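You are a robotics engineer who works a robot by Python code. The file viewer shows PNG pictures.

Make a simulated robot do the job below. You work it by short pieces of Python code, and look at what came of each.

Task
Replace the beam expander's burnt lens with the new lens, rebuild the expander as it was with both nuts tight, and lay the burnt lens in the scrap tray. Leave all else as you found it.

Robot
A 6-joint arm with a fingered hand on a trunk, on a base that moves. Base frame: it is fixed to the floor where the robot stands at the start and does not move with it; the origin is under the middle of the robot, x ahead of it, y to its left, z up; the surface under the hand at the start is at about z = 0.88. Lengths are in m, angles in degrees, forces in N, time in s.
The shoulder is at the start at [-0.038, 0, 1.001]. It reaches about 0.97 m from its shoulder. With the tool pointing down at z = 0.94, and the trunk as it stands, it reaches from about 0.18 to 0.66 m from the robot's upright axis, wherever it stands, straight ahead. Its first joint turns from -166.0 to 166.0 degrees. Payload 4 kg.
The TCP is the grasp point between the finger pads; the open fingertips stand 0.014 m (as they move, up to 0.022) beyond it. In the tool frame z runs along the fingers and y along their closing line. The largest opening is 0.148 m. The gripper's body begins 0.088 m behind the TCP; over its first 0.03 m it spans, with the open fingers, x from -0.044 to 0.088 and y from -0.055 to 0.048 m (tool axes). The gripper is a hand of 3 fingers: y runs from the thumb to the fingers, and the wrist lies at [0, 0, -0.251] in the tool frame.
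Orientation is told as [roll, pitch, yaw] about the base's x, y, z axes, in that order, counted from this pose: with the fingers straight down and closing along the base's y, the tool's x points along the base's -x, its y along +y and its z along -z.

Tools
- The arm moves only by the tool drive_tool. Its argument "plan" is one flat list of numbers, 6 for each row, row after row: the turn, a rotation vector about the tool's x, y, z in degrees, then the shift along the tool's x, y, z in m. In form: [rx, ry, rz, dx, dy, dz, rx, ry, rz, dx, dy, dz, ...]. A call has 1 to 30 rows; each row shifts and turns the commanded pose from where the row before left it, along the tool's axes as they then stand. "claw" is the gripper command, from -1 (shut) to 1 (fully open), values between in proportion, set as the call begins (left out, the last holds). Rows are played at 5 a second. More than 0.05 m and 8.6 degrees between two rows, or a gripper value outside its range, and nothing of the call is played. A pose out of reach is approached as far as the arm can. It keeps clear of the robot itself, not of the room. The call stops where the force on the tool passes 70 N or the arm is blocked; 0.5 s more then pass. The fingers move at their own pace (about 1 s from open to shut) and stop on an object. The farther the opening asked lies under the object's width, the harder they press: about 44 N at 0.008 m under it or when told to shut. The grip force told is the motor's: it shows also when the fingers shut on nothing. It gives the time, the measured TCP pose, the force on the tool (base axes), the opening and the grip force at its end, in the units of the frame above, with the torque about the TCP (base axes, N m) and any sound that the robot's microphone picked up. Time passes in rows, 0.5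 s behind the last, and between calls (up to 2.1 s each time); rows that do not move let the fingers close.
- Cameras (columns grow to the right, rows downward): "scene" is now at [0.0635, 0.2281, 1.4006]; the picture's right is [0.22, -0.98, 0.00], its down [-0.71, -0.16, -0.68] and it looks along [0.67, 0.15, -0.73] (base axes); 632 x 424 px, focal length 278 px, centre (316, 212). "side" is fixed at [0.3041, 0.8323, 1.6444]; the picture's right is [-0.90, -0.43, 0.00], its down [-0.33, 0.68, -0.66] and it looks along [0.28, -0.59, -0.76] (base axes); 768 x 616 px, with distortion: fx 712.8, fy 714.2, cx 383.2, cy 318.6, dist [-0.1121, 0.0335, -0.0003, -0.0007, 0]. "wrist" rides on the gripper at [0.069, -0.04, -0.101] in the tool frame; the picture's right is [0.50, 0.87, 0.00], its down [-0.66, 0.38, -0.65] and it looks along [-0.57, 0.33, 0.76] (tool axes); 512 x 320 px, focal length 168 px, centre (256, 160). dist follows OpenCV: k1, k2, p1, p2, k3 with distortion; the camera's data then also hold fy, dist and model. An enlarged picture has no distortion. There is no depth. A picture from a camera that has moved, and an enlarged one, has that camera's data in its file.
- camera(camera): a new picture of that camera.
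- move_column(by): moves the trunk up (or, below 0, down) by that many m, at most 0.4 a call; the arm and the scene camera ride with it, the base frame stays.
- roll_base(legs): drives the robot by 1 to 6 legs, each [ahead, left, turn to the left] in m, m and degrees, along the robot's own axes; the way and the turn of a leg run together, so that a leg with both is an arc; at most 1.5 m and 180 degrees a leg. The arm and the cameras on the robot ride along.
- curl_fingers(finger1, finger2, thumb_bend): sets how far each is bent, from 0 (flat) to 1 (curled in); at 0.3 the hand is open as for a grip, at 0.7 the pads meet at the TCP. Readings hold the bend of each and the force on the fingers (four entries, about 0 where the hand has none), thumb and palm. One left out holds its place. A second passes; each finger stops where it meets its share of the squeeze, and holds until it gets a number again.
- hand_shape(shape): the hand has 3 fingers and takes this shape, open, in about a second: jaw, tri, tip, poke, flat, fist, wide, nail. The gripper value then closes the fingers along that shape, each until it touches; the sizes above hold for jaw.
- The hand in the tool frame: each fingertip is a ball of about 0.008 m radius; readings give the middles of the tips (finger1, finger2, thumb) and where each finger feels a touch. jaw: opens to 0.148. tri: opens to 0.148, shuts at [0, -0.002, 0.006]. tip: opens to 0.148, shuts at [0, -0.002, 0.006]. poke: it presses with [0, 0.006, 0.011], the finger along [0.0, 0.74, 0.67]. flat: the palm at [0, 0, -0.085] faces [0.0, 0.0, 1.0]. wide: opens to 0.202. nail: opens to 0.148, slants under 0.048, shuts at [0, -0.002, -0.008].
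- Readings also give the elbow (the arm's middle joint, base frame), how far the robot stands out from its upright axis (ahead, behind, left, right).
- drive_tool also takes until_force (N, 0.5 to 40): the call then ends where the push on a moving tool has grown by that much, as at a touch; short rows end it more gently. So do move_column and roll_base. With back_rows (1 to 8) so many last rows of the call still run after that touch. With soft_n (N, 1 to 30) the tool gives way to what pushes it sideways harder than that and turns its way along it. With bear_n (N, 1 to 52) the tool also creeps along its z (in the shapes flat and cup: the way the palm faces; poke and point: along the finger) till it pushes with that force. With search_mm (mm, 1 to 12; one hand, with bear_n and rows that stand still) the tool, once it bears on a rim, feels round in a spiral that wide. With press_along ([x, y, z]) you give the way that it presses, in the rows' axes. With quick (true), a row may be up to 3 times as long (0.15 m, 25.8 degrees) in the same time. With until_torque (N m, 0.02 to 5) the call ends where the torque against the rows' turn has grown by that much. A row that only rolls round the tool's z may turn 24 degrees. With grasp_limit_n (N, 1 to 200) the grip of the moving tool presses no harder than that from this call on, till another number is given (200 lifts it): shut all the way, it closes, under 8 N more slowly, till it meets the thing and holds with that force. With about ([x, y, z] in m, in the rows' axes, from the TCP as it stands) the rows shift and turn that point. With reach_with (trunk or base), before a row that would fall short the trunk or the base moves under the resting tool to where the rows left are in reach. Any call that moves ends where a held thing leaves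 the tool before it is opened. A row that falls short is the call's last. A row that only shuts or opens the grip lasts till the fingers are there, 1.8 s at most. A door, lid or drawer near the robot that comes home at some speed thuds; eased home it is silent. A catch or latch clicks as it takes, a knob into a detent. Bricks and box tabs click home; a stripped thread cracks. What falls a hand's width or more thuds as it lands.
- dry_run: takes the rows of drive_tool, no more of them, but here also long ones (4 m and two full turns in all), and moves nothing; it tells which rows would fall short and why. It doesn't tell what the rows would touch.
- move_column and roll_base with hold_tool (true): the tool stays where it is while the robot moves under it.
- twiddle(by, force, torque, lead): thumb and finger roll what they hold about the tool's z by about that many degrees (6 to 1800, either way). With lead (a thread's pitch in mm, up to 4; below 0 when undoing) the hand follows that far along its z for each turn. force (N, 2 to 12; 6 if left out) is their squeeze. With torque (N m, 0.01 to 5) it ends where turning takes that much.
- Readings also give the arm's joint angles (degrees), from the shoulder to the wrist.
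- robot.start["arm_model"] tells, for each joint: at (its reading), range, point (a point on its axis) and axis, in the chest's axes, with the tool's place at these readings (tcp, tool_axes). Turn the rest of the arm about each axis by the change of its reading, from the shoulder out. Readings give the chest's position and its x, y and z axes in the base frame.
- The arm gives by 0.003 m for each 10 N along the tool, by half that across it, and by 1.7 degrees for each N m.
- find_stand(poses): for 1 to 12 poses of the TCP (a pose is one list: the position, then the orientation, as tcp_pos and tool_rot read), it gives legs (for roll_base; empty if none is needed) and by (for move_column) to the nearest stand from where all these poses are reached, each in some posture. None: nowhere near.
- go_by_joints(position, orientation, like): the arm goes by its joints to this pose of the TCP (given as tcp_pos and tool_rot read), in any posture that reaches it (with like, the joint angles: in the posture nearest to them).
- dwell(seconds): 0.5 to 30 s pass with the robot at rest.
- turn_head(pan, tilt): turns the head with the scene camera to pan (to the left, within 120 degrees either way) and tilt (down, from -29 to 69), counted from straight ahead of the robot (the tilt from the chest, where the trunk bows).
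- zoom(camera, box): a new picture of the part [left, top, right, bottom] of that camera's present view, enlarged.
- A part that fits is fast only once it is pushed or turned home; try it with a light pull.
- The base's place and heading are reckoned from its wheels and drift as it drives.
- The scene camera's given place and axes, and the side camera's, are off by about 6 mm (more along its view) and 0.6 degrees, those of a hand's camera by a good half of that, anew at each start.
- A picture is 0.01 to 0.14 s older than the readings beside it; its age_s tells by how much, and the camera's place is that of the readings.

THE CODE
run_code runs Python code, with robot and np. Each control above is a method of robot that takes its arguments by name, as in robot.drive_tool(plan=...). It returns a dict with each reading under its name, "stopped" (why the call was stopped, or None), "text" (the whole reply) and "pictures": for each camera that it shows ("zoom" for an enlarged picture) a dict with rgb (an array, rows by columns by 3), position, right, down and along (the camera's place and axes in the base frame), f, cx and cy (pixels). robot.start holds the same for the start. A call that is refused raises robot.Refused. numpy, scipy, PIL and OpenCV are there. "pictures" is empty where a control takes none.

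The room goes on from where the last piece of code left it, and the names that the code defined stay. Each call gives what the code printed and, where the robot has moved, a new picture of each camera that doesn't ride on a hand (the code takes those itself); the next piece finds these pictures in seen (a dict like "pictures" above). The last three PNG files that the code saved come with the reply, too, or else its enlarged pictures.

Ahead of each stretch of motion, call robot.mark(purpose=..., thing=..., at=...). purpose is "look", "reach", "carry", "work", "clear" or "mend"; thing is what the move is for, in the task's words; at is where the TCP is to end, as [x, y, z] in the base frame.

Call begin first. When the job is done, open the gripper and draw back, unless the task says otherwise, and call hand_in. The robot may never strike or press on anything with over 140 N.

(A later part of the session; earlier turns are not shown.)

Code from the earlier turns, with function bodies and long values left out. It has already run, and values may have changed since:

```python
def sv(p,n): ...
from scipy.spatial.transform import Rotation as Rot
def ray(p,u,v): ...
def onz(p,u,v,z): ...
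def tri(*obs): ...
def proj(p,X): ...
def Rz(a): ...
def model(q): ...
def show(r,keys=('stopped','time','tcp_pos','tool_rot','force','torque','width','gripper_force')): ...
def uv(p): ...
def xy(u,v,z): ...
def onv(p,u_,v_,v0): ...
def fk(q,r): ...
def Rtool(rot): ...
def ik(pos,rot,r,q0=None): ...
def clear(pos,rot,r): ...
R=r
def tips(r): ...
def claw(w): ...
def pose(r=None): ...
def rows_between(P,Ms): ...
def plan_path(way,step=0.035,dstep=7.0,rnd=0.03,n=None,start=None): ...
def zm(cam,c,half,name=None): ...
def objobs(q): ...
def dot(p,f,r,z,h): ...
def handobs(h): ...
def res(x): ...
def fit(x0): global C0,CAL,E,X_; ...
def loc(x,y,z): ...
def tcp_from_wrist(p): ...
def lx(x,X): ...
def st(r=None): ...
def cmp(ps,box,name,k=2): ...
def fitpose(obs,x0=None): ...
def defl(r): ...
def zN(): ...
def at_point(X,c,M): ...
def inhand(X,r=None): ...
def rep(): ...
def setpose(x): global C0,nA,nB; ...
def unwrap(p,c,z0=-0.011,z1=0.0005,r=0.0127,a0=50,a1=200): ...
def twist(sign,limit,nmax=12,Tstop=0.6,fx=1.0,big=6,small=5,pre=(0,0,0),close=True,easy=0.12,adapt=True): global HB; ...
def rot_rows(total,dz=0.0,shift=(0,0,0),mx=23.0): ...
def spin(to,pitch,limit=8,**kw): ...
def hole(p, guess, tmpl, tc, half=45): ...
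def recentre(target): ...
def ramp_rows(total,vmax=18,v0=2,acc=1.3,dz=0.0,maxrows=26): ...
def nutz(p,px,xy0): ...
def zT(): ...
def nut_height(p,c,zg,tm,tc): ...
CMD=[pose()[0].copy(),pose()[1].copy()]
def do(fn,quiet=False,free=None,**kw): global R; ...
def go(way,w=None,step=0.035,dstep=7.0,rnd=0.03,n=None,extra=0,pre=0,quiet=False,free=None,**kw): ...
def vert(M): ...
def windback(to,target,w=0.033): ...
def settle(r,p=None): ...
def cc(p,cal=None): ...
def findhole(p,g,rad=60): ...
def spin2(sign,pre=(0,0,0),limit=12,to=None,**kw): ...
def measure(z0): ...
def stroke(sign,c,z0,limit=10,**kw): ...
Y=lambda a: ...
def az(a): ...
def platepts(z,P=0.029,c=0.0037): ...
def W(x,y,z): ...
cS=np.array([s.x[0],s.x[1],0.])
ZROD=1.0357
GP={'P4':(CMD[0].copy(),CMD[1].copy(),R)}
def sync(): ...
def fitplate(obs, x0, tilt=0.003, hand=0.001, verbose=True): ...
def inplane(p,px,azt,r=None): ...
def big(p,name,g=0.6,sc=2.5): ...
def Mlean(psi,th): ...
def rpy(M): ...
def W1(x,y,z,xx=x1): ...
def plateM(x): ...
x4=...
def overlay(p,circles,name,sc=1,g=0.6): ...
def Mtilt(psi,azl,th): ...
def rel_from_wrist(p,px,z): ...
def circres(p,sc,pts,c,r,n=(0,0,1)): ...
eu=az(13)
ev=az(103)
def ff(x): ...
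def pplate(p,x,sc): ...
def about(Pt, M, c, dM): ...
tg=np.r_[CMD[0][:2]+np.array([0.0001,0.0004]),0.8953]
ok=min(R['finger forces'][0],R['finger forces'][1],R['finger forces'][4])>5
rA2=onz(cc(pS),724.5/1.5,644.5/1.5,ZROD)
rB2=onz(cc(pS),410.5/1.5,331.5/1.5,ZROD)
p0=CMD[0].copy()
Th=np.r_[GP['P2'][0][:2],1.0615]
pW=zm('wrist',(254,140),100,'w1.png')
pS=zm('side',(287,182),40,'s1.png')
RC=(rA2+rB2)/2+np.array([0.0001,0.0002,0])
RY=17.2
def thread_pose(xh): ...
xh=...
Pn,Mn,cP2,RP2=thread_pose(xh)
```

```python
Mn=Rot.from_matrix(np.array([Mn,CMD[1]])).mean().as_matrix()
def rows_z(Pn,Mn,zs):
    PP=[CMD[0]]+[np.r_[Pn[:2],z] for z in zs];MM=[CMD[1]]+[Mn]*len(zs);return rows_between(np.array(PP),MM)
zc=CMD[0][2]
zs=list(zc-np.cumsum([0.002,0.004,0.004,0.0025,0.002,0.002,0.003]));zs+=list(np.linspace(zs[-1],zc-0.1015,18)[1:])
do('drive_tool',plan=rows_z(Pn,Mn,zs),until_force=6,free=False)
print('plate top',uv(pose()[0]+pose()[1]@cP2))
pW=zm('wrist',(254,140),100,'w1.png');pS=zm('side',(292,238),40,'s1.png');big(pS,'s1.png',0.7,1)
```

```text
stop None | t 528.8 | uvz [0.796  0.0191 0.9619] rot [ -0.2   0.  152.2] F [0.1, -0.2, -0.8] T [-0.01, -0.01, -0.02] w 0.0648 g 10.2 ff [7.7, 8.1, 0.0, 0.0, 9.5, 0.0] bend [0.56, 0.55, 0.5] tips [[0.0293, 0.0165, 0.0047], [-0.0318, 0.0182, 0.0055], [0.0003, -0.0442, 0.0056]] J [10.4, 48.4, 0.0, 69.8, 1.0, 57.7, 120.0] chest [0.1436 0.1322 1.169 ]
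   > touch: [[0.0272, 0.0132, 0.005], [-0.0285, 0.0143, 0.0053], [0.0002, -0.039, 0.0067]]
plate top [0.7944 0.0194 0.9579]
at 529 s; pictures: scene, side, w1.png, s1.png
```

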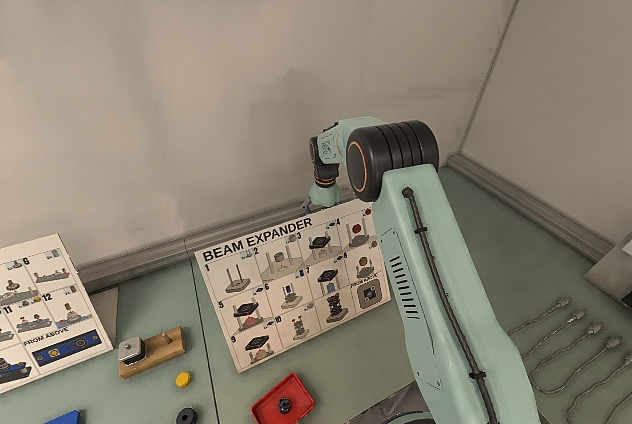

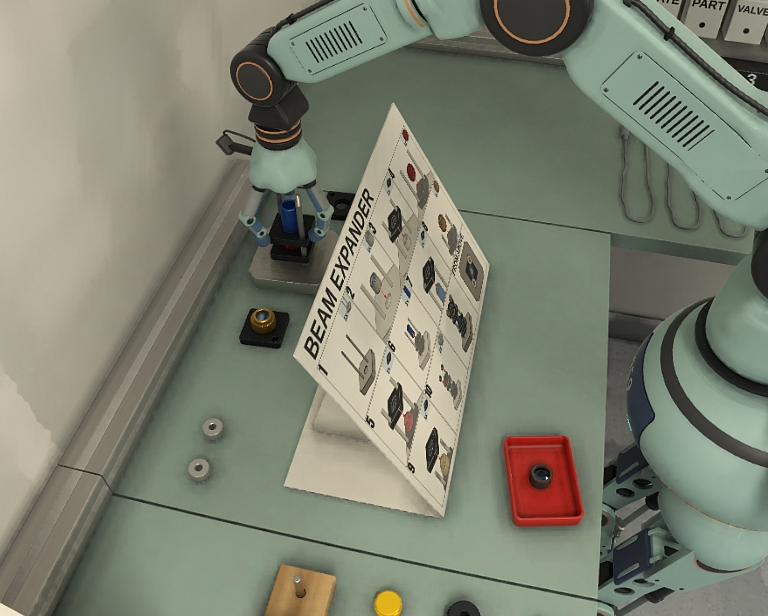

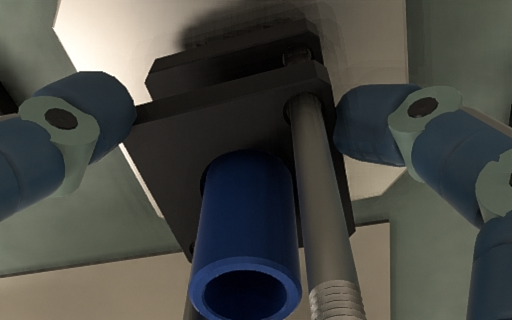

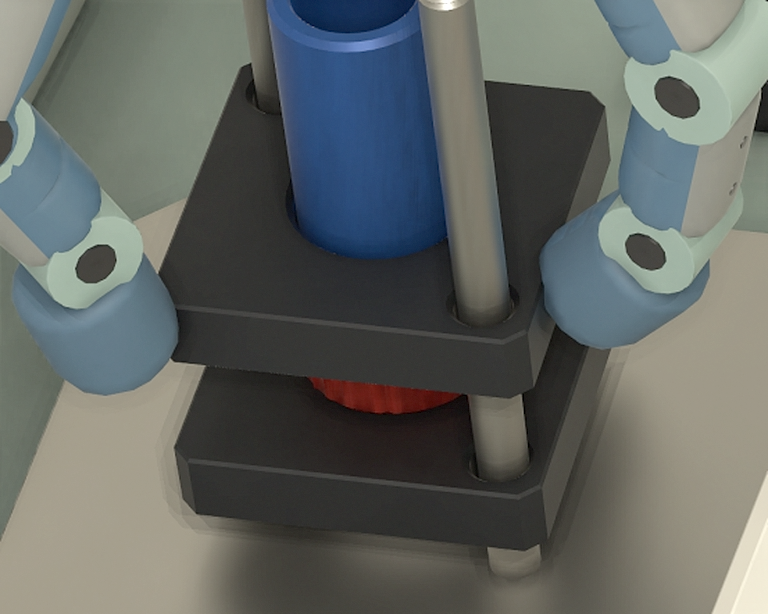

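```python
go([(CMD[0]+0.0004*eu+[0,0,-0.0105],CMD[1])],step=0.0018,until_force=4.5,free=False)
zt=(pose()[0]+pose()[1]@cP2)[2];print('plate top',zt)
if zt<0.9505:
    robot.mark(purpose='clear',thing='second plate with the blue tube',at=list(CMD[0]+[0,0,0.11]))
    do('drive_tool',plan=[0.0]*6*2,claw=claw(0.09),free=False)
pW=zm('wrist',(254,140),100,'w1.png');pS=zm('side',(292,238),40,'s1.png');big(pS,'s1.png',0.7,1)
```

```text
stop None | t 530.8 | uvz [0.7963 0.0195 0.9528] rot [ -0.1   0.1 152.2] F [-0.3, 0.1, 1.2] T [0.03, 0.03, 0.0] w 0.0648 g 10.0 ff [7.4, 7.7, 0.1, 0.1, 9.5, 0.0] bend [0.55, 0.55, 0.5] tips [[0.0306, 0.0171, 0.005], [-0.0318, 0.0182, 0.0055], [0.0003, -0.0442, 0.0056]] J [10.4, 49.1, 0.0, 69.9, 1.0, 56.8, 119.9] chest [0.1434 0.1321 1.169 ]
   > touch: [[0.0271, 0.0129, 0.0053], [-0.0288, 0.0144, 0.0046], [0.0, -0.0389, 0.0064]]
plate top 0.9486960271339799
stop None | t 532.0 | uvz [0.7961 0.0187 0.9515] rot [ -0.1   0.1 152.2] F [-0.1, 0.5, 0.4] T [-0.02, -0.01, 0.02] w 0.0894 g 0.0 ff [0.0, 0.0, 0.1, 0.0, 0.0, 0.0] bend [0.46, 0.46, 0.46] tips [[0.0457, 0.0269, 0.0056], [-0.0451, 0.0256, 0.0061], [-0.0003, -0.0532, 0.0064]] J [10.4, 49.2, 0.0, 69.9, 1.0, 56.7, 119.9] chest [0.1435 0.1322 1.169 ]
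   > mean force: [0.0, -0.31, 0.77]
at 532 s; pictures: scene, side, w1.png, s1.png
```

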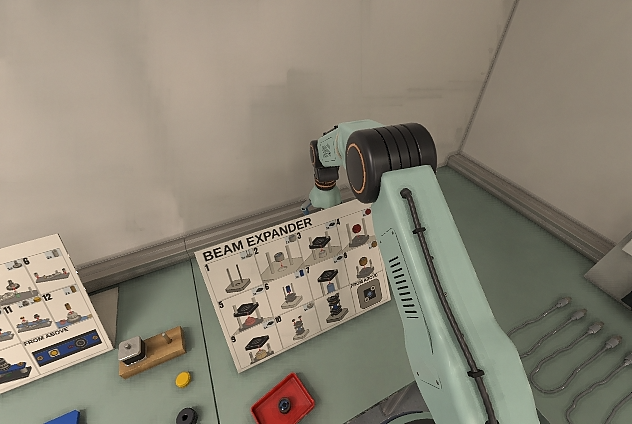

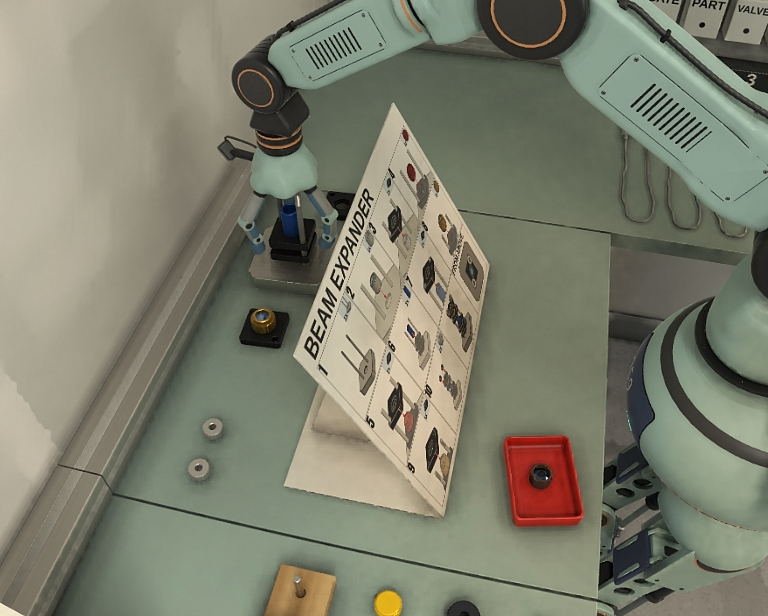

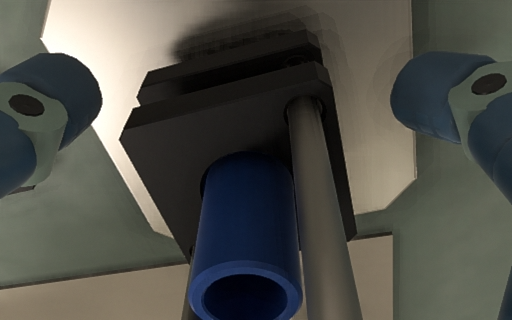

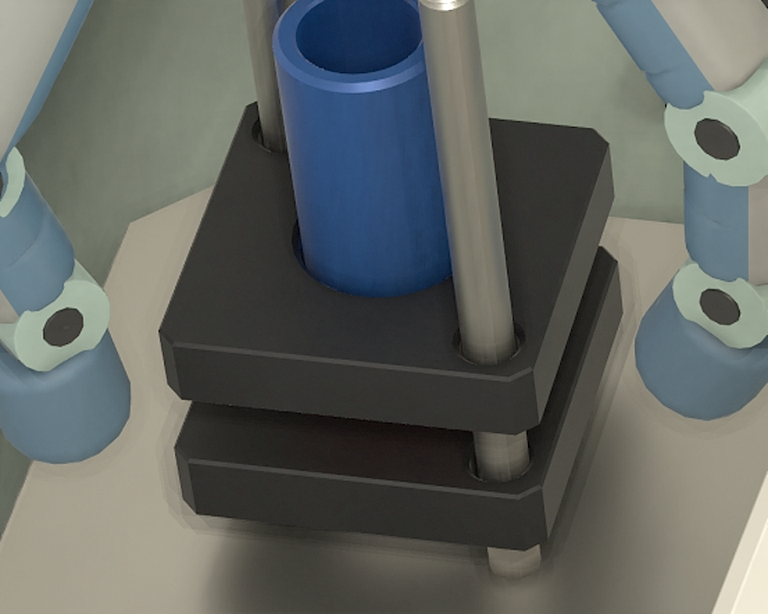

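```python
Pp,Mp3=GP['P3free'][:2];pf=GP['P3free'][3]
robot.mark(purpose='reach',thing='third plate with the gold lens',at=list(Pp))
sync();p0=CMD[0].copy()
go([(p0+[0,0,0.125],CMD[1]),(Pp+[0,0,0.175],Y(152.2)),(Pp+[0,0,0.025],Y(152.2))],step=0.028,rnd=0.025,extra=1,grasp_limit_n=11,free=False)
print(uv(CMD[0]),rpy(CMD[1]))
x3p=fitplate([(pf,1,[((135,108),'(P-c,P,0)'),((142,96),'(P,P-c,0)'),((333,51),'(P,-P+c,0)'),((347,60),'(P-c,-P,0)'),((365,205),'(-P+c,-P,0)'),((358,213),'(-P,-P+c,0)'),((317,83),'(a,-a,0)'),((200,235),'(-P+c,P,0)')])],[Pp[0],Pp[1],0.891,17.3],hand=1e-5)
pW=zm('wrist',(254,130),100,'w1.png');big(pW,'w1.png',0.6,2.5);print(pplate(pW,x3p,2.5))
```

```text
stop None | t 536.3 | uvz [0.8011 0.1585 0.9205] rot [ -0.    0.1 152.2] F [-0.4, -0.9, -0.1] T [0.03, 0.0, 0.01] w 0.0894 g 0.0 ff [0.0, 0.0, 0.0, 0.1, 0.0, 0.0] bend [0.46, 0.46, 0.46] tips [[0.0457, 0.0269, 0.0056], [-0.0451, 0.0256, 0.0061], [-0.0003, -0.0532, 0.0064]] J [-2.4, 51.0, 0.0, 71.9, -0.1, 52.8, 133.3] chest [0.1435 0.1322 1.169 ]
[0.8003 0.1589 0.921 ] [  0.    0.  152.2]
plate [0.7979 0.1554 0.8909] yaw 16.75 tilt [-0.2  0.3] hand off [0. 0. 0.] rms 1.32
[ 1.1  1.1 -1.9  1.2 -0.   0.1 -0.8 -1.2  1.3 -0.8 -1.3 -0.7  3.   1.5 -1.8 -1.9 -1.2  1.7  0.   0.   0. ]
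{'(P-c,P,0)': [382.0, 306.0], '(P,P-c,0)': [395.0, 278.0], '(P,-P+c,0)': [804.0, 176.0], '(P-c,-P,0)': [833.0, 194.0], '(-P+c,-P,0)': [883.0, 531.0], '(-P,-P+c,0)': [865.0, 550.0], '(-P,P-c,0)': [539.0, 613.0], '(-P+c,P,0)': [515.0, 602.0], '(a,-a,0)': [775.0, 249.0], '(-a,a,0)': [554.0, 569.0]}
at 536 s; pictures: scene, side, w1.png
```

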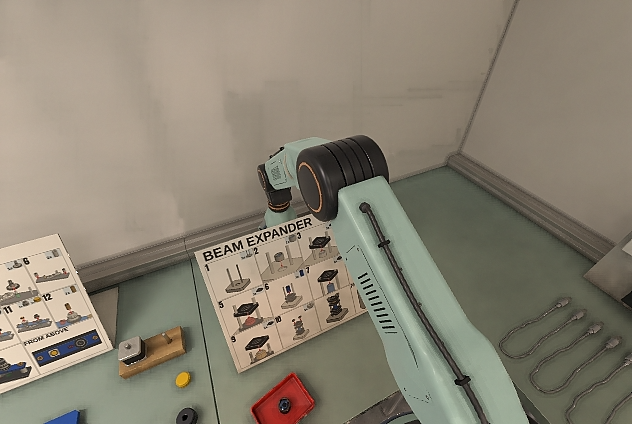

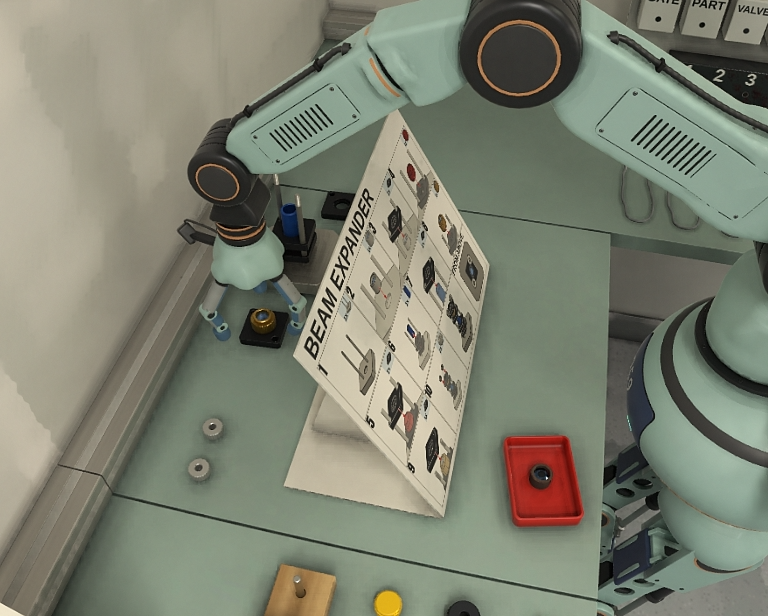

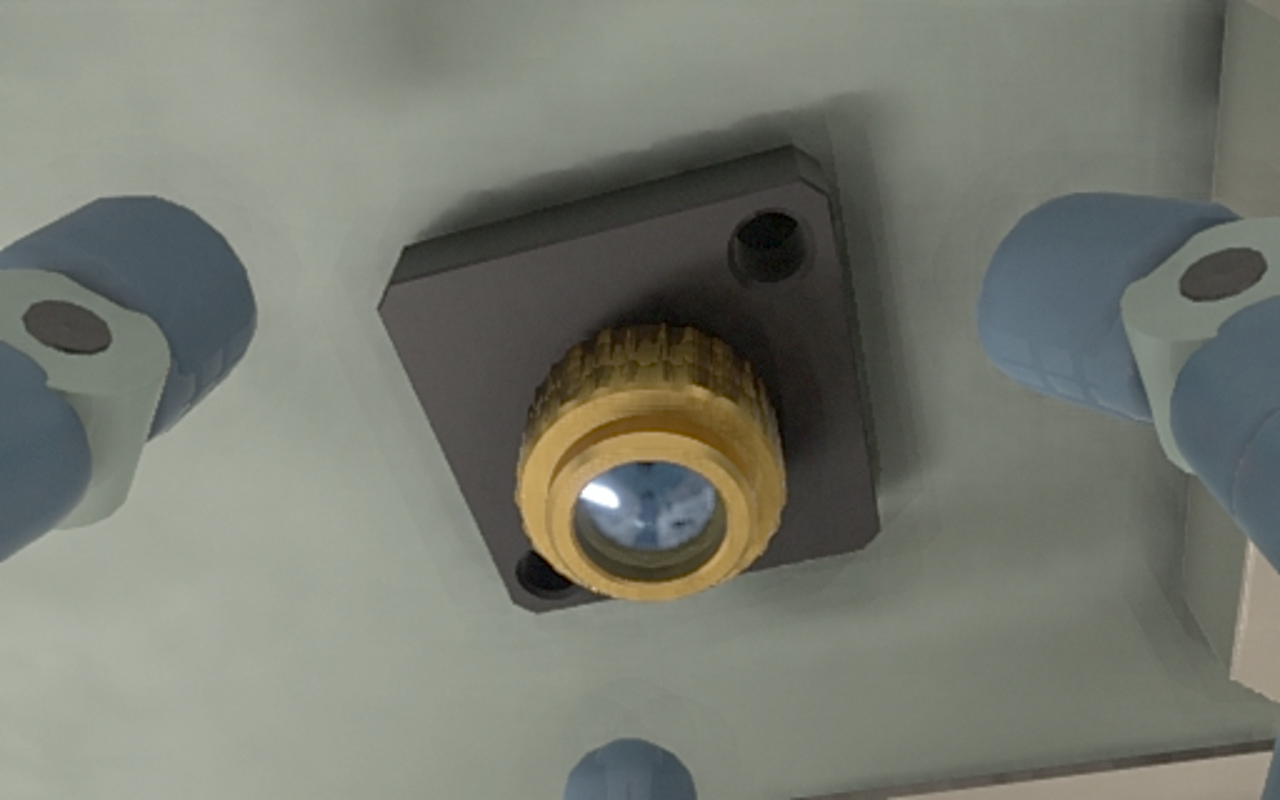

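```python
tg=np.r_[CMD[0][:2]-0.0006*eu+0.0006*ev if False else (CMD[0]-0.0006*eu+0.0006*ev)[:2],0.8963]
go([(tg,Y(152.0))],step=0.008,until_force=3,free=False)
do('drive_tool',plan=[0.0]*6*6,claw=-1,free=False)
ok=min(R['finger forces'][0],R['finger forces'][1],R['finger forces'][4])>4
if ok:
    robot.mark(purpose='carry',thing='third plate with the gold lens',at=list(GP['P3'][0]))
    sync();p0=CMD[0].copy();Th=np.r_[GP['P3'][0][:2],1.060]
    go([(p0+[0,0,0.165],CMD[1]),(Th+[0,0,0.010],Y(152.3)),(Th,Y(152.3))],step=0.02,rnd=0.03,extra=1,free=False)
    print(uv(CMD[0]),rpy(CMD[1]))
pW=zm('wrist',(254,140),100,'w1.png');big(pW,'w1.png',0.6,2.5);pS=zm('side',(287,182),40,'s1.png');big(pS,'s1.png',0.65,1.5)
```

```text
stop None | t 538.0 | uvz [0.7997 0.1589 0.8952] rot [ -0.1   0.  152.2] F [0.5, -0.6, -0.5] T [0.0, -0.03, 0.0] w 0.0894 g 0.2 ff [0.0, 0.0, 0.1, 0.0, 0.0, 0.1] bend [0.46, 0.46, 0.46] tips [[0.0457, 0.0269, 0.0056], [-0.0451, 0.0256, 0.0061], [-0.0003, -0.0532, 0.0064]] J [-2.4, 53.1, 0.0, 72.3, -0.2, 50.3, 133.4] chest [0.1435 0.1322 1.169 ]
stop None | t 540.1 | uvz [0.7997 0.159  0.895 ] rot [ -0.1   0.  152.2] F [-0.8, -0.4, -0.1] T [0.02, -0.01, -0.02] w 0.0635 g 10.9 ff [8.8, 8.6, 0.0, 0.1, 9.3, 0.0] bend [0.53, 0.54, 0.53] tips [[0.0334, 0.0205, 0.0047], [-0.033, 0.0189, 0.0051], [0.0001, -0.0397, 0.0059]] J [-2.4, 53.1, 0.0, 72.3, -0.1, 50.3, 133.4] chest [0.1436 0.1322 1.169 ]
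   > mean force: [0.1, 0.16, -0.02]
   > touch: [[0.0299, 0.0159, 0.0052], [-0.0287, 0.0156, 0.0049], [0.0, -0.0335, 0.0059]]
stop None | t 544.6 | uvz [0.7988 0.023  1.0607] rot [  0.2  -0.  152.2] F [0.0, -0.9, -1.5] T [-0.02, 0.0, -0.01] w 0.0634 g 10.7 ff [8.7, 9.1, 0.0, 0.0, 10.1, 0.0] bend [0.53, 0.54, 0.53] tips [[0.0334, 0.0205, 0.0047], [-0.0328, 0.0185, 0.0052], [0.0001, -0.0397, 0.0059]] J [10.0, 42.4, 0.0, 63.9, 0.5, 69.6, 120.6] chest [0.1436 0.1322 1.169 ]
   > touch: [[0.0296, 0.0163, 0.0042], [-0.0288, 0.015, 0.0053], [-0.0003, -0.034, 0.006]]
[0.7986 0.0227 1.06  ] [  0.    0.  152.3]
at 545 s; pictures: scene, side, w1.png, s1.png
```

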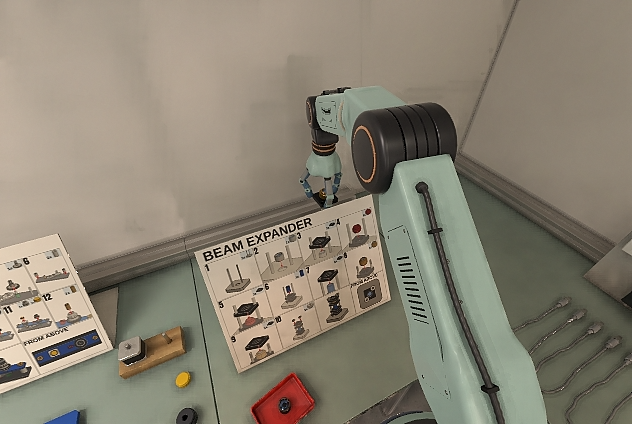

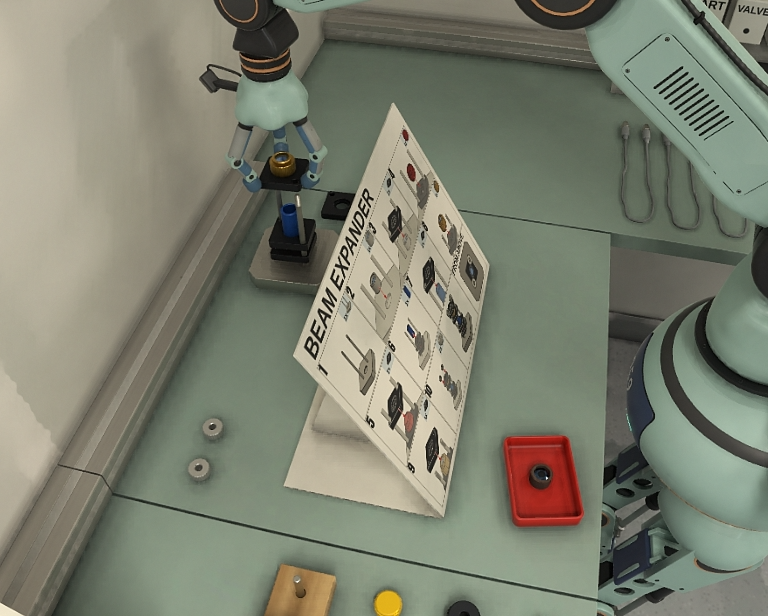

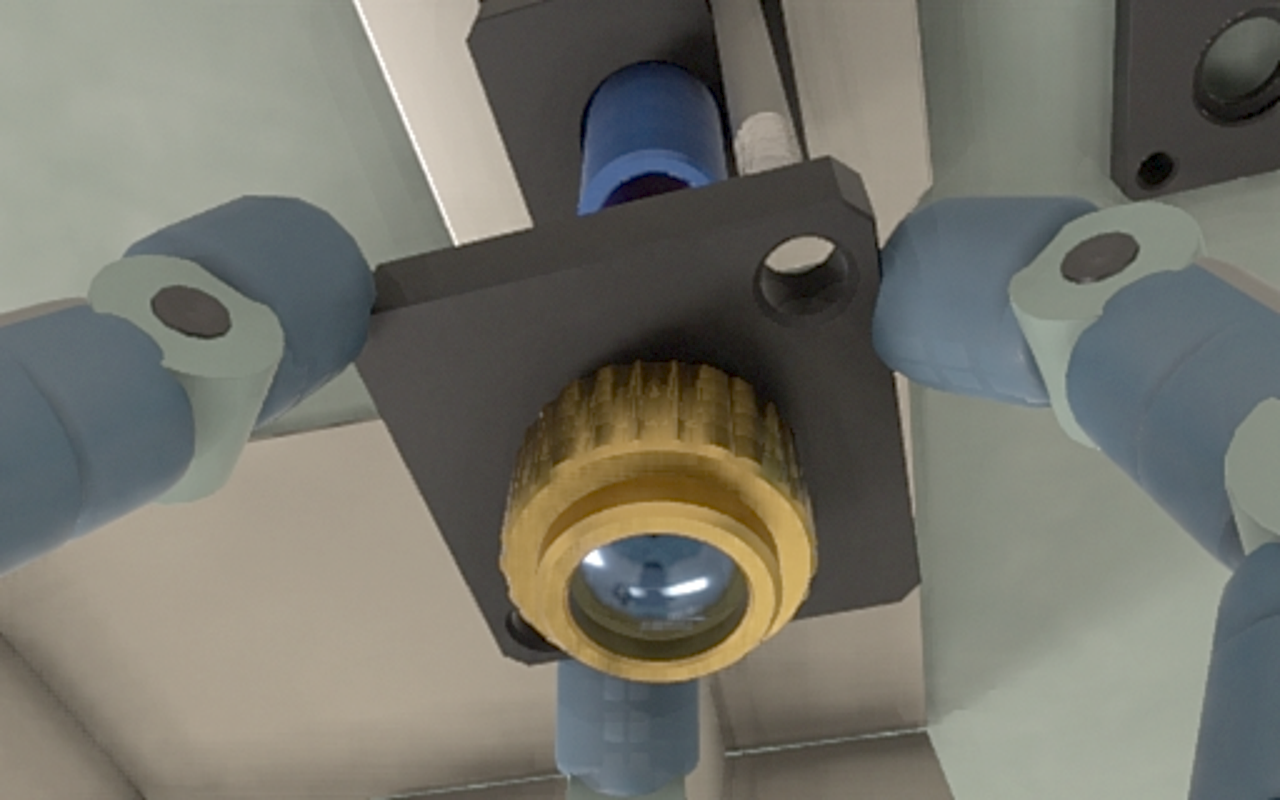

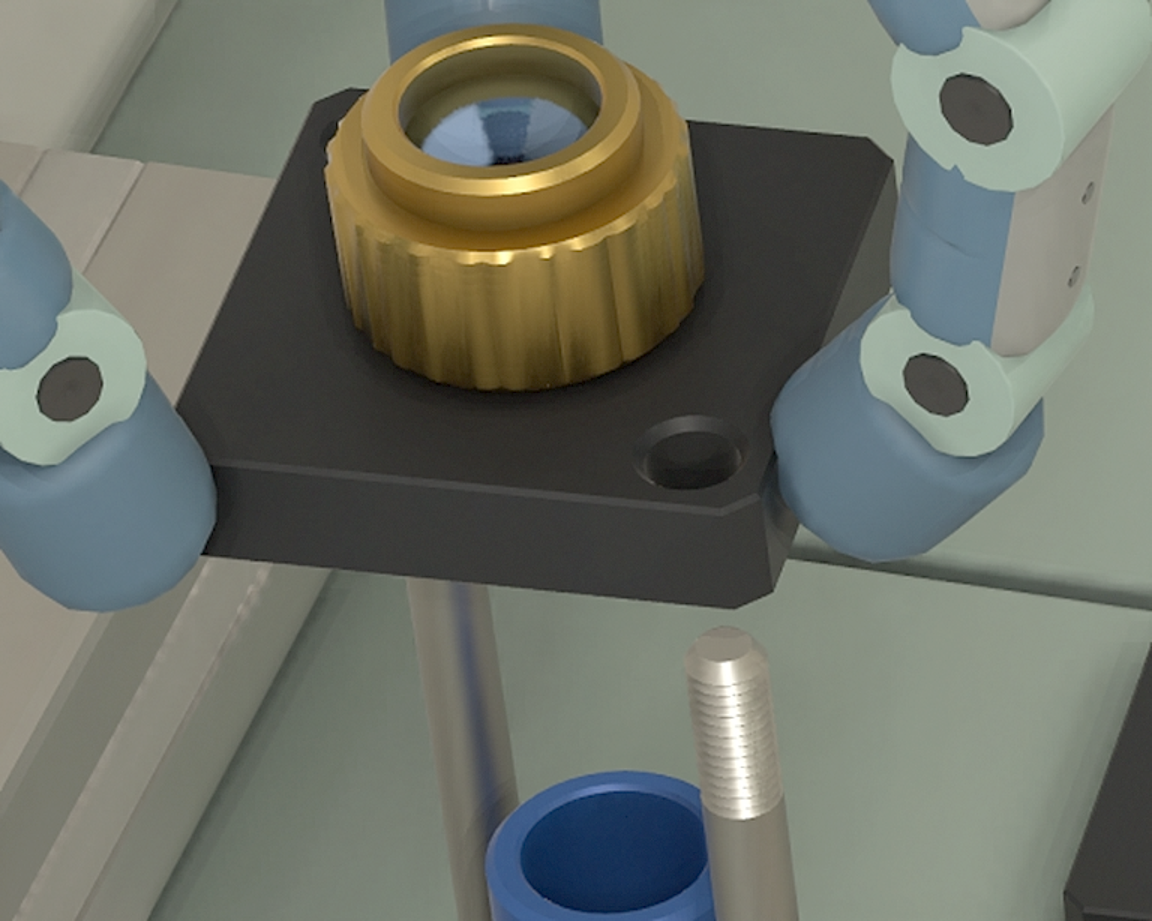

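```python
xh=fitplate([(pW,2.5,[((839,199),'(P,-P+c,0)'),((875,220),'(P-c,-P,0)'),((921,582),'(-P+c,-P,0)'),((902,601),'(-P,-P+c,0)'),((503,654),'(-P+c,P,0)'),((529,665),'(-P,P-c,0)'),((804,280),'(a,-a,0)'),((829,155),'(P,-P+c,-t)'),((860,175),'(P-c,-P,-t)'),((377,266),'(P,P-c,-t)')]),
 (pS,1.5,[((312,103),'(P,-P+c,0)'),((347,88),'(P-c,-P,0)'),((867,137),'(-P+c,-P,0)'),((893,160),'(-P,-P+c,0)'),((760,496),'(-P,P-c,0)'),((723,510),'(-P+c,P,0)'),((772,591),'(-P,P-c,-t)'),((735,609),'(-P+c,P,-t)'),((690,453),'(-a,a,0)')])],[cS[0],cS[1],1.06,17.3],tilt=0.02)
Pn,Mn,cP3,RP3=thread_pose(xh)
print(uv(R['tcp_pos']),uv(CMD[0]),uv(Pn),rpy(Mn))
if np.linalg.norm(Pn-CMD[0])<0.003 and abs(xh[3]-RY)<2:
    zc=CMD[0][2];gap=xh[2]-0.0107-ZROD
    zs=list(zc-np.cumsum([0.002,0.004,gap-0.0085,0.0025,0.002,0.002,0.003]));zs+=list(np.linspace(zs[-1],zc-(xh[2]-0.998)+0.007,9)[1:])
    do('drive_tool',plan=rows_z(Pn,Mn,zs),until_force=6,free=False)
    print('plate top',uv(pose()[0]+pose()[1]@cP3))
pW=zm('wrist',(254,140),100,'w1.png');pS=zm('side',(287,205),40,'s1.png');big(pS,'s1.png',0.8,1)
```

```text
plate [0.7959 0.0184 1.0575] yaw 16.76 tilt [-0.29  0.08] hand off [-0.0001 -0.0006  0.0007] rms 0.9
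[ 1.4 -0.5 -0.  -0.6  0.3 -0.3 -1.3  0.4 -0.   0.7  1.1  0.3 -0.   0.2 -1.1  0.4 -0.2  0.3 -0.1 -0.5 -1.4  0.1  1.  -0.4  1.1  0.5 -0.8 -0.3  0.9
  0.4 -0.8  2.5  0.4 -1.8 -1.1 -2.3  0.8  1.4 -0.3  0.1 -0.1 -0.6  0.7]
shift u,v -0.0007719913816226077 0.0005290408700602033 turn [ 0.2909 -0.0743  0.4355] in hand [0.0006 0.0048 0.004 ] gap 0.011073123673926988
[0.7988 0.023  1.0607] [0.7986 0.0227 1.06  ] [0.7978 0.0232 1.06  ] [ -0.2923  -0.0683 152.7357]
stop None | t 548.0 | uvz [0.7982 0.0239 1.0086] rot [ -0.2  -0.1 152.7] F [-0.5, -0.1, -0.9] T [-0.01, 0.0, -0.02] w 0.0632 g 11.5 ff [9.4, 9.2, 0.0, 0.0, 10.6, 0.0] bend [0.53, 0.54, 0.53] tips [[0.0334, 0.0205, 0.0047], [-0.0328, 0.0185, 0.0052], [0.0001, -0.0397, 0.0059]] J [10.1, 45.1, 0.0, 67.8, 1.1, 63.0, 119.8] chest [0.1436 0.1322 1.169 ]
   > touch: [[0.0305, 0.0155, 0.0061], [-0.0289, 0.0165, 0.0061], [0.0009, -0.0337, 0.0064]]
plate top [0.7956 0.0199 1.0046]
at 548 s; pictures: scene, side, w1.png, s1.png
```

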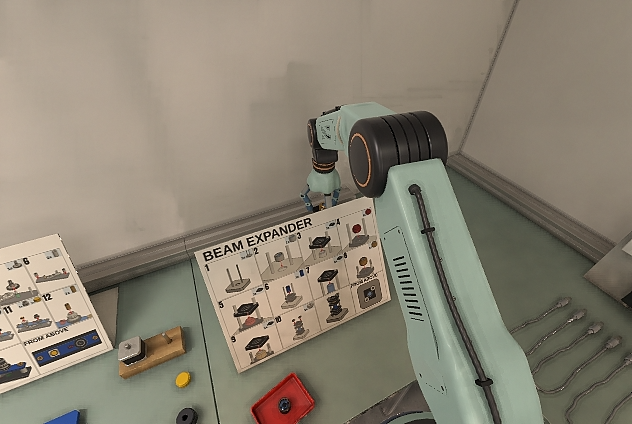

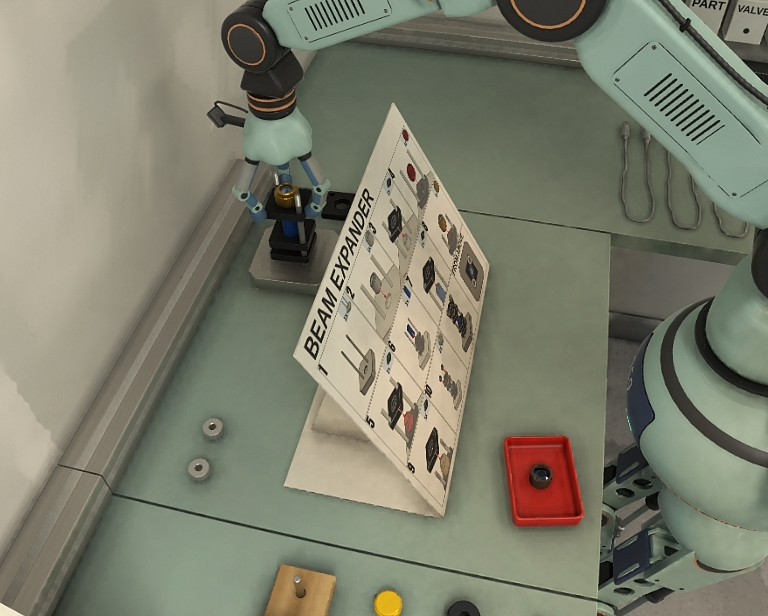

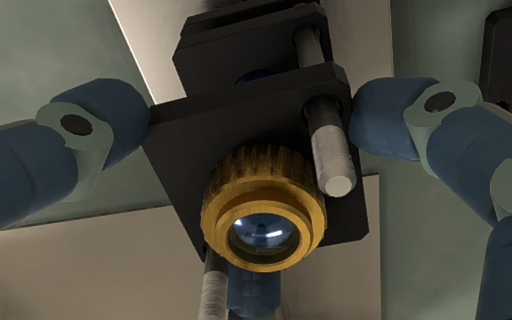

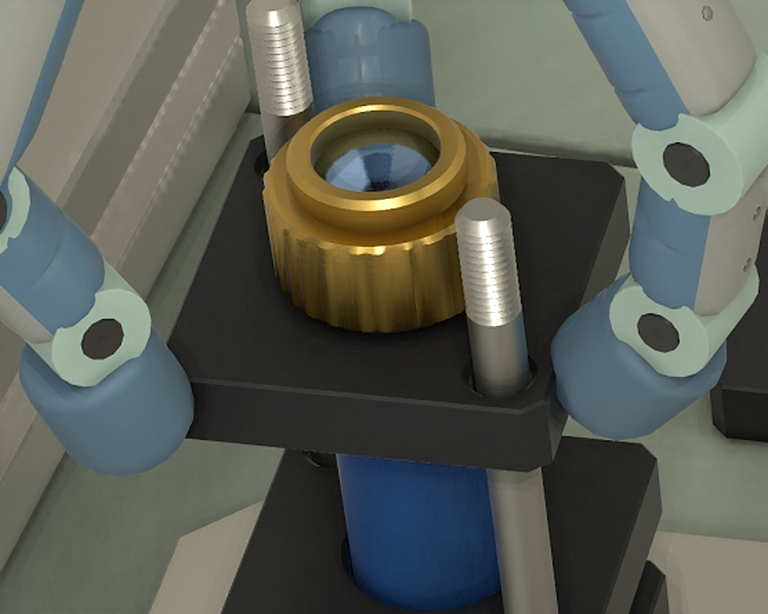

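```python
go([(CMD[0]-0.0002*eu-0.0004*ev+[0,0,-0.0088],CMD[1])],step=0.0018,until_force=4.5,free=False)
zt=(pose()[0]+pose()[1]@cP3)[2];print('plate top',zt)
if zt<0.9984:
    robot.mark(purpose='clear',thing='third plate with the gold lens',at=list(CMD[0]+[0,0,0.07]))
    do('drive_tool',plan=[0.0]*6*2,claw=claw(0.088),free=False)
pW=zm('wrist',(254,140),100,'w1.png');pS=zm('side',(287,205),40,'s1.png')
```

```text
stop None | t 549.8 | uvz [0.797  0.0237 1.0009] rot [ -0.3  -0.1 152.7] F [0.3, 0.1, 1.7] T [-0.03, 0.0, -0.02] w 0.0632 g 10.9 ff [9.5, 9.2, 0.0, 0.0, 10.9, 0.1] bend [0.53, 0.54, 0.53] tips [[0.0334, 0.0205, 0.0047], [-0.0328, 0.0185, 0.0052], [0.0001, -0.0397, 0.0059]] J [10.1, 45.5, 0.0, 68.4, 1.1, 61.9, 119.7] chest [0.1434 0.1322 1.169 ]
   > touch: [[0.0292, 0.0162, 0.0042], [-0.0286, 0.0164, 0.0059], [0.0, -0.0337, 0.0052]]
plate top 0.9968383210778707
stop None | t 551.2 | uvz [0.7972 0.023  0.9997] rot [ -0.3  -0.1 152.7] F [0.4, -0.2, 0.8] T [0.01, -0.02, -0.01] w 0.0877 g 0.0 ff [0.0, 0.0, 0.1, 0.0, 0.0, 0.1] bend [0.46, 0.46, 0.46] tips [[0.0453, 0.0263, 0.0062], [-0.0456, 0.0258, 0.0056], [0.0, -0.0513, 0.0065]] J [10.1, 45.6, 0.0, 68.4, 1.1, 61.9, 119.7] chest [0.1435 0.1322 1.169 ]
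   > mean force: [0.04, 0.06, 0.75]
at 551 s; pictures: scene, side, w1.png, s1.png
```

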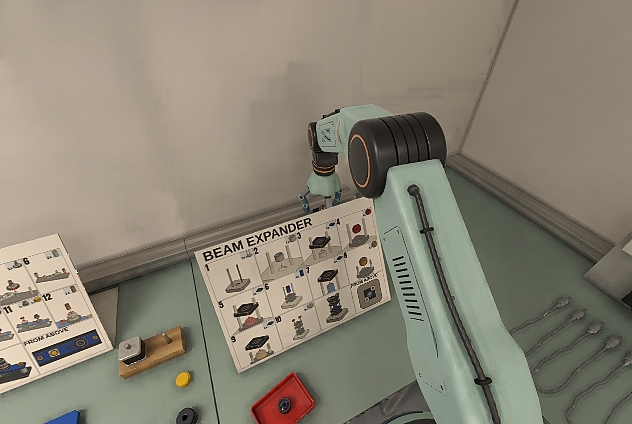

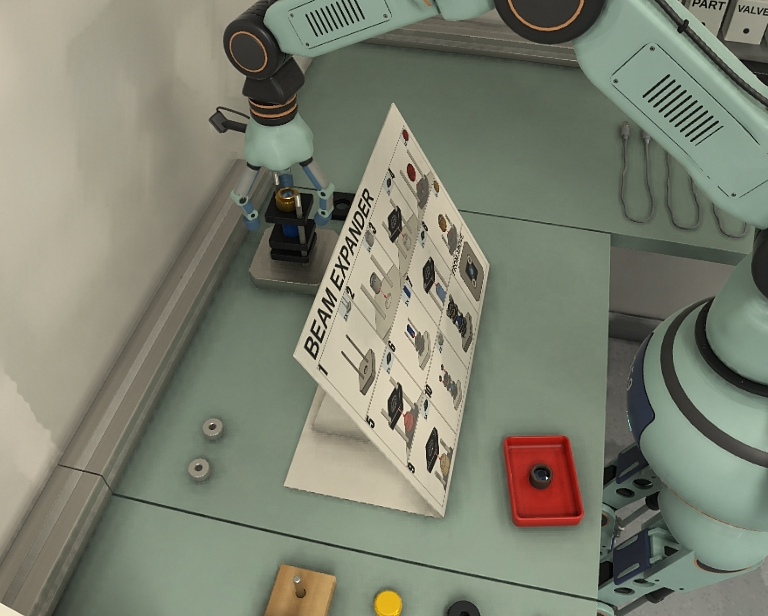

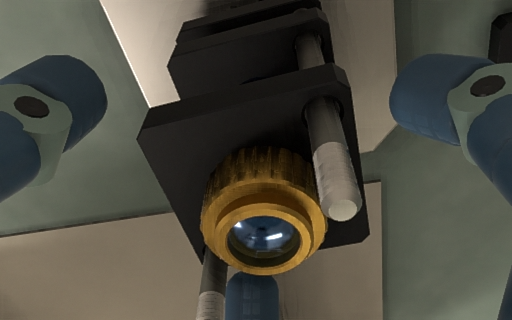

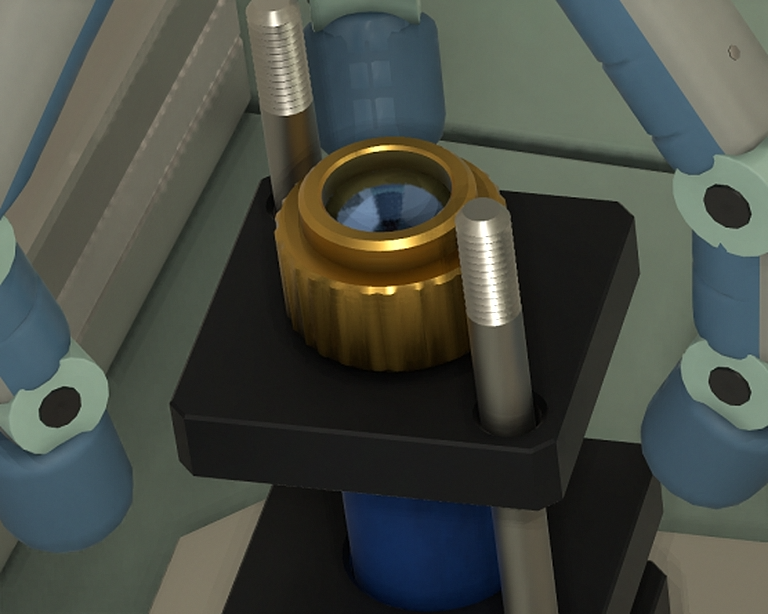

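```python
Pp,Mp4=GP['P4free'][:2]
robot.mark(purpose='reach',thing='top plate of the beam expander',at=list(Pp))
sync();p0=CMD[0].copy()
go([(p0+[0,0,0.075],CMD[1]),(Pp+[0,0,0.17],Y(152.0)),(Pp+[0,0,0.025],Y(152.0))],step=0.028,rnd=0.025,extra=1,grasp_limit_n=10,free=False)
print(uv(CMD[0]),rpy(CMD[1]))
pW=zm('wrist',(254,130),100,'w1.png');big(pW,'w1.png',0.6,2.5);print(pplate(pW,x4,2.5))
```

```text
stop None | t 555.1 | uvz [ 0.7627 -0.1177  0.9206] rot [  0.1  -0.1 151.8] F [0.2, 0.9, 1.0] T [-0.01, 0.01, 0.0] w 0.0878 g 0.0 ff [0.1, 0.0, 0.0, 0.0, 0.0, 0.0] bend [0.46, 0.46, 0.46] tips [[0.0453, 0.0263, 0.0062], [-0.0456, 0.0258, 0.0056], [0.0, -0.0513, 0.0065]] J [23.0, 53.4, 0.0, 67.6, 1.9, 55.3, 107.2] chest [0.1436 0.1322 1.169 ]
[ 0.7633 -0.1176  0.9206] [  0.   0. 152.]
{'(P-c,P,0)': [371.0, 281.0], '(P,P-c,0)': [383.0, 253.0], '(P,-P+c,0)': [800.0, 145.0], '(P-c,-P,0)': [830.0, 165.0], '(-P+c,-P,0)': [881.0, 510.0], '(-P,-P+c,0)': [863.0, 530.0], '(-P,P-c,0)': [534.0, 594.0], '(-P+c,P,0)': [509.0, 583.0], '(a,-a,0)': [770.0, 221.0], '(-a,a,0)': [548.0, 550.0]}
at 555 s; pictures: scene, side, w1.png
```

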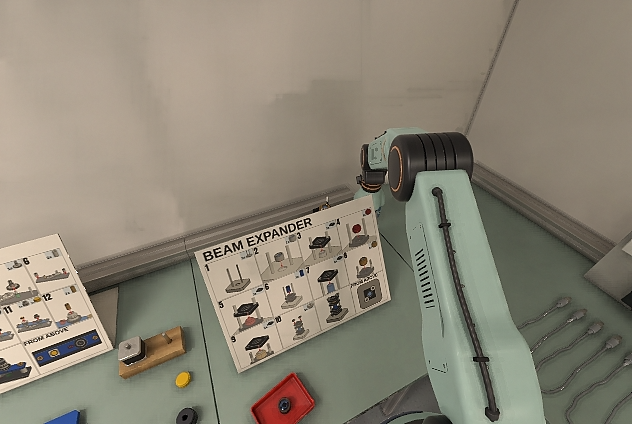

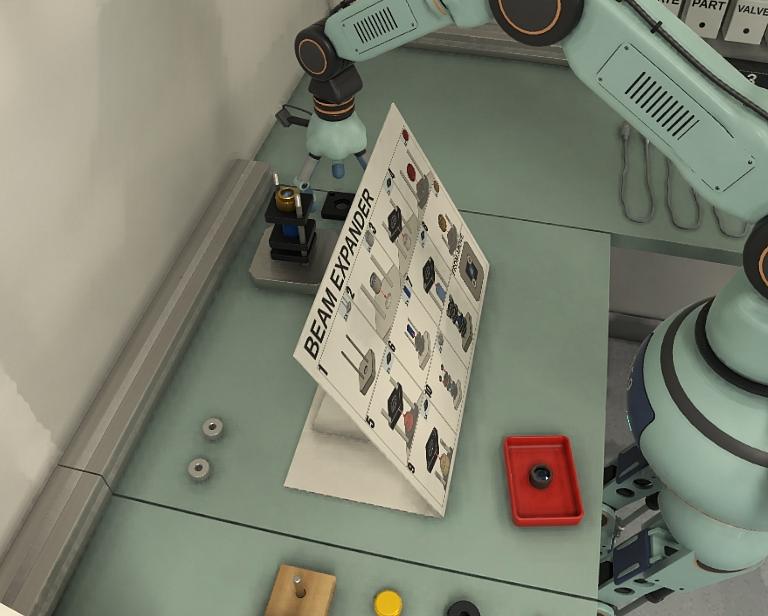

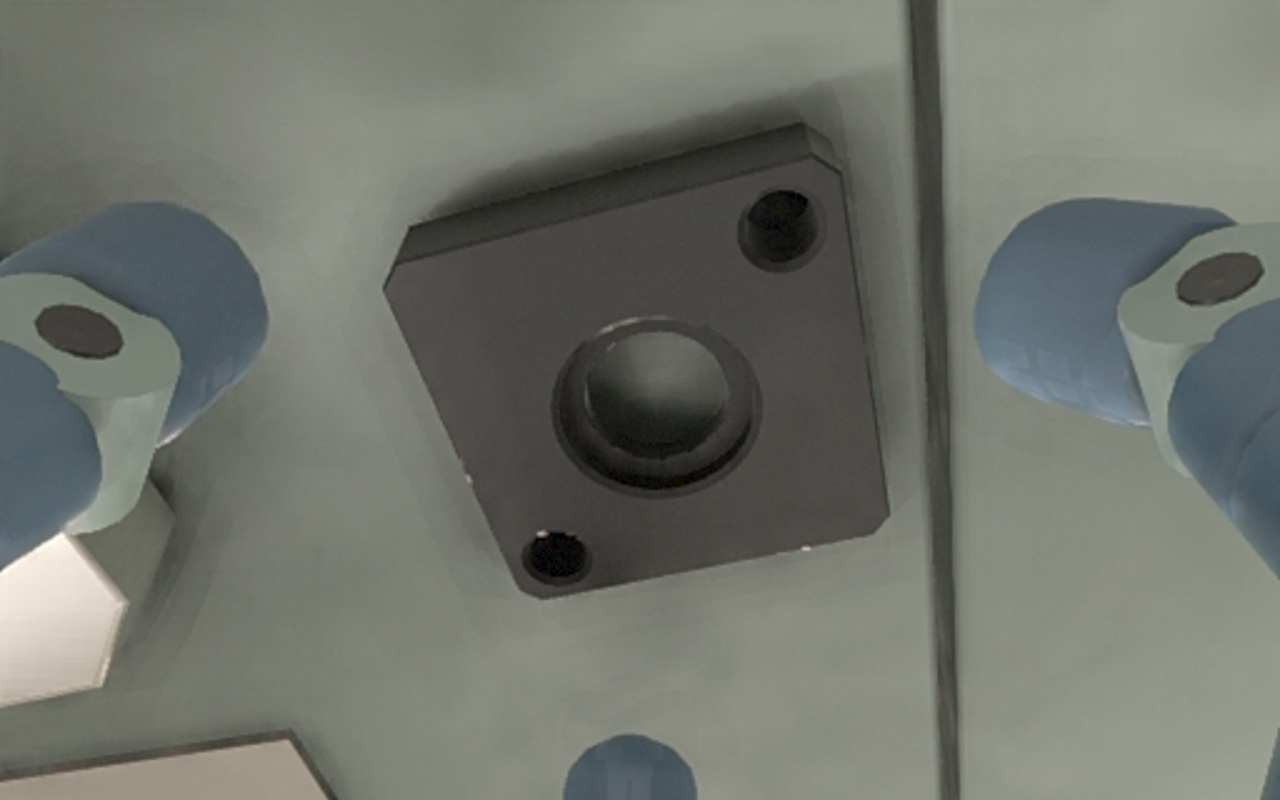

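```python
x4b=fitplate([(pW,2.5,[((382,290),'(P-c,P,0)'),((394,264),'(P,P-c,0)'),((812,155),'(P,-P+c,0)'),((841,173),'(P-c,-P,0)'),((890,515),'(-P+c,-P,0)'),((872,533),'(-P,-P+c,0)'),((543,600),'(-P,P-c,0)'),((519,589),'(-P+c,P,0)'),((781,229),'(a,-a,0)'),((557,557),'(-a,a,0)')])],[x4[0],x4[1],0.891,17.3],hand=1e-5)
P0,M0=pose();d_=x4b[:3]-P0
tg=np.r_[(CMD[0]+d_+0.0042*az(x4b[3]+45))[:2],0.8958]
go([(tg,Y(x4b[3]+135.2))],step=0.008,until_force=3,free=False)
do('drive_tool',plan=[0.0]*6*6,claw=-1,free=False)
ok=min(R['finger forces'][0],R['finger forces'][1],R['finger forces'][4])>4
if ok:
    Th=np.r_[(RC+0.0042*az(62.2))[:2],1.060]
    robot.mark(purpose='carry',thing='top plate of the beam expander',at=list(np.r_[Th[:2],1.031]))
    sync();p0=CMD[0].copy()
    go([(p0+[0,0,0.165],CMD[1]),(Th+[0,0,0.010],Y(152.3)),(Th,Y(152.3))],step=0.024,rnd=0.03,extra=1,free=False)
    print(uv(CMD[0]),rpy(CMD[1]))
pW=zm('wrist',(254,140),100,'w1.png');big(pW,'w1.png',0.6,2.5);pS=zm('side',(287,182),40,'s1.png');big(pS,'s1.png',0.65,1.5)
```

```text
plate [ 0.7618 -0.1218  0.8913] yaw 16.68 tilt [ 0.12 -0.2 ] hand off [0. 0. 0.] rms 0.65
[ 0.4  0.2  0.8 -1.4 -1.  -0.8 -0.4 -0.2 -0.1  0.2 -0.1  1.5  0.4  0.3 -0.   0.9 -0.2  0.3  0.5 -0.4  0.7 -1.2  0.   0.   0. ]
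stop None | t 556.7 | uvz [ 0.765  -0.1181  0.8967] rot [  0.1  -0.1 151.8] F [0.7, -0.3, 0.8] T [-0.01, 0.01, -0.01] w 0.0878 g 0.1 ff [0.0, 0.0, 0.1, 0.1, 0.0, 0.1] bend [0.46, 0.46, 0.46] tips [[0.0453, 0.0263, 0.0062], [-0.0456, 0.0258, 0.0056], [0.0, -0.0513, 0.0065]] J [22.9, 55.9, 0.0, 66.8, 1.9, 53.5, 107.2] chest [0.1435 0.1322 1.169 ]
stop None | t 559.3 | uvz [ 0.7649 -0.1184  0.8966] rot [  0.1  -0.1 151.8] F [0.3, 0.3, 0.4] T [0.02, -0.02, -0.02] w 0.0623 g 10.0 ff [7.9, 8.0, 0.1, 0.0, 8.8, 0.0] bend [0.53, 0.53, 0.53] tips [[0.0349, 0.0202, 0.0063], [-0.034, 0.0198, 0.0052], [0.0004, -0.039, 0.0056]] J [23.0, 55.9, 0.0, 66.8, 2.0, 53.5, 107.2] chest [0.1435 0.1322 1.169 ]
   > mean force: [0.03, -0.26, 0.09]
   > touch: [[0.0311, 0.0162, 0.0059], [-0.0301, 0.0162, 0.0064], [0.0001, -0.0335, 0.0068]]
stop None | t 563.3 | uvz [0.7971 0.0224 1.0594] rot [  0.2   0.  152.3] F [-0.8, 0.3, -0.7] T [0.0, -0.03, -0.01] w 0.0625 g 9.8 ff [8.7, 8.4, 0.0, 0.1, 10.8, 0.0] bend [0.53, 0.53, 0.53] tips [[0.0348, 0.0189, 0.0058], [-0.034, 0.0189, 0.0069], [0.0004, -0.039, 0.0056]] J [10.1, 42.3, 0.0, 64.4, 0.6, 69.2, 120.4] chest [0.1435 0.1321 1.169 ]
   > touch: [[0.0313, 0.0161, 0.0054], [-0.0301, 0.0151, 0.0056], [-0.0004, -0.0335, 0.0062]]
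[0.7979 0.0221 1.06  ] [  0.    0.  152.3]
at 563 s; pictures: scene, side, w1.png, s1.png
```

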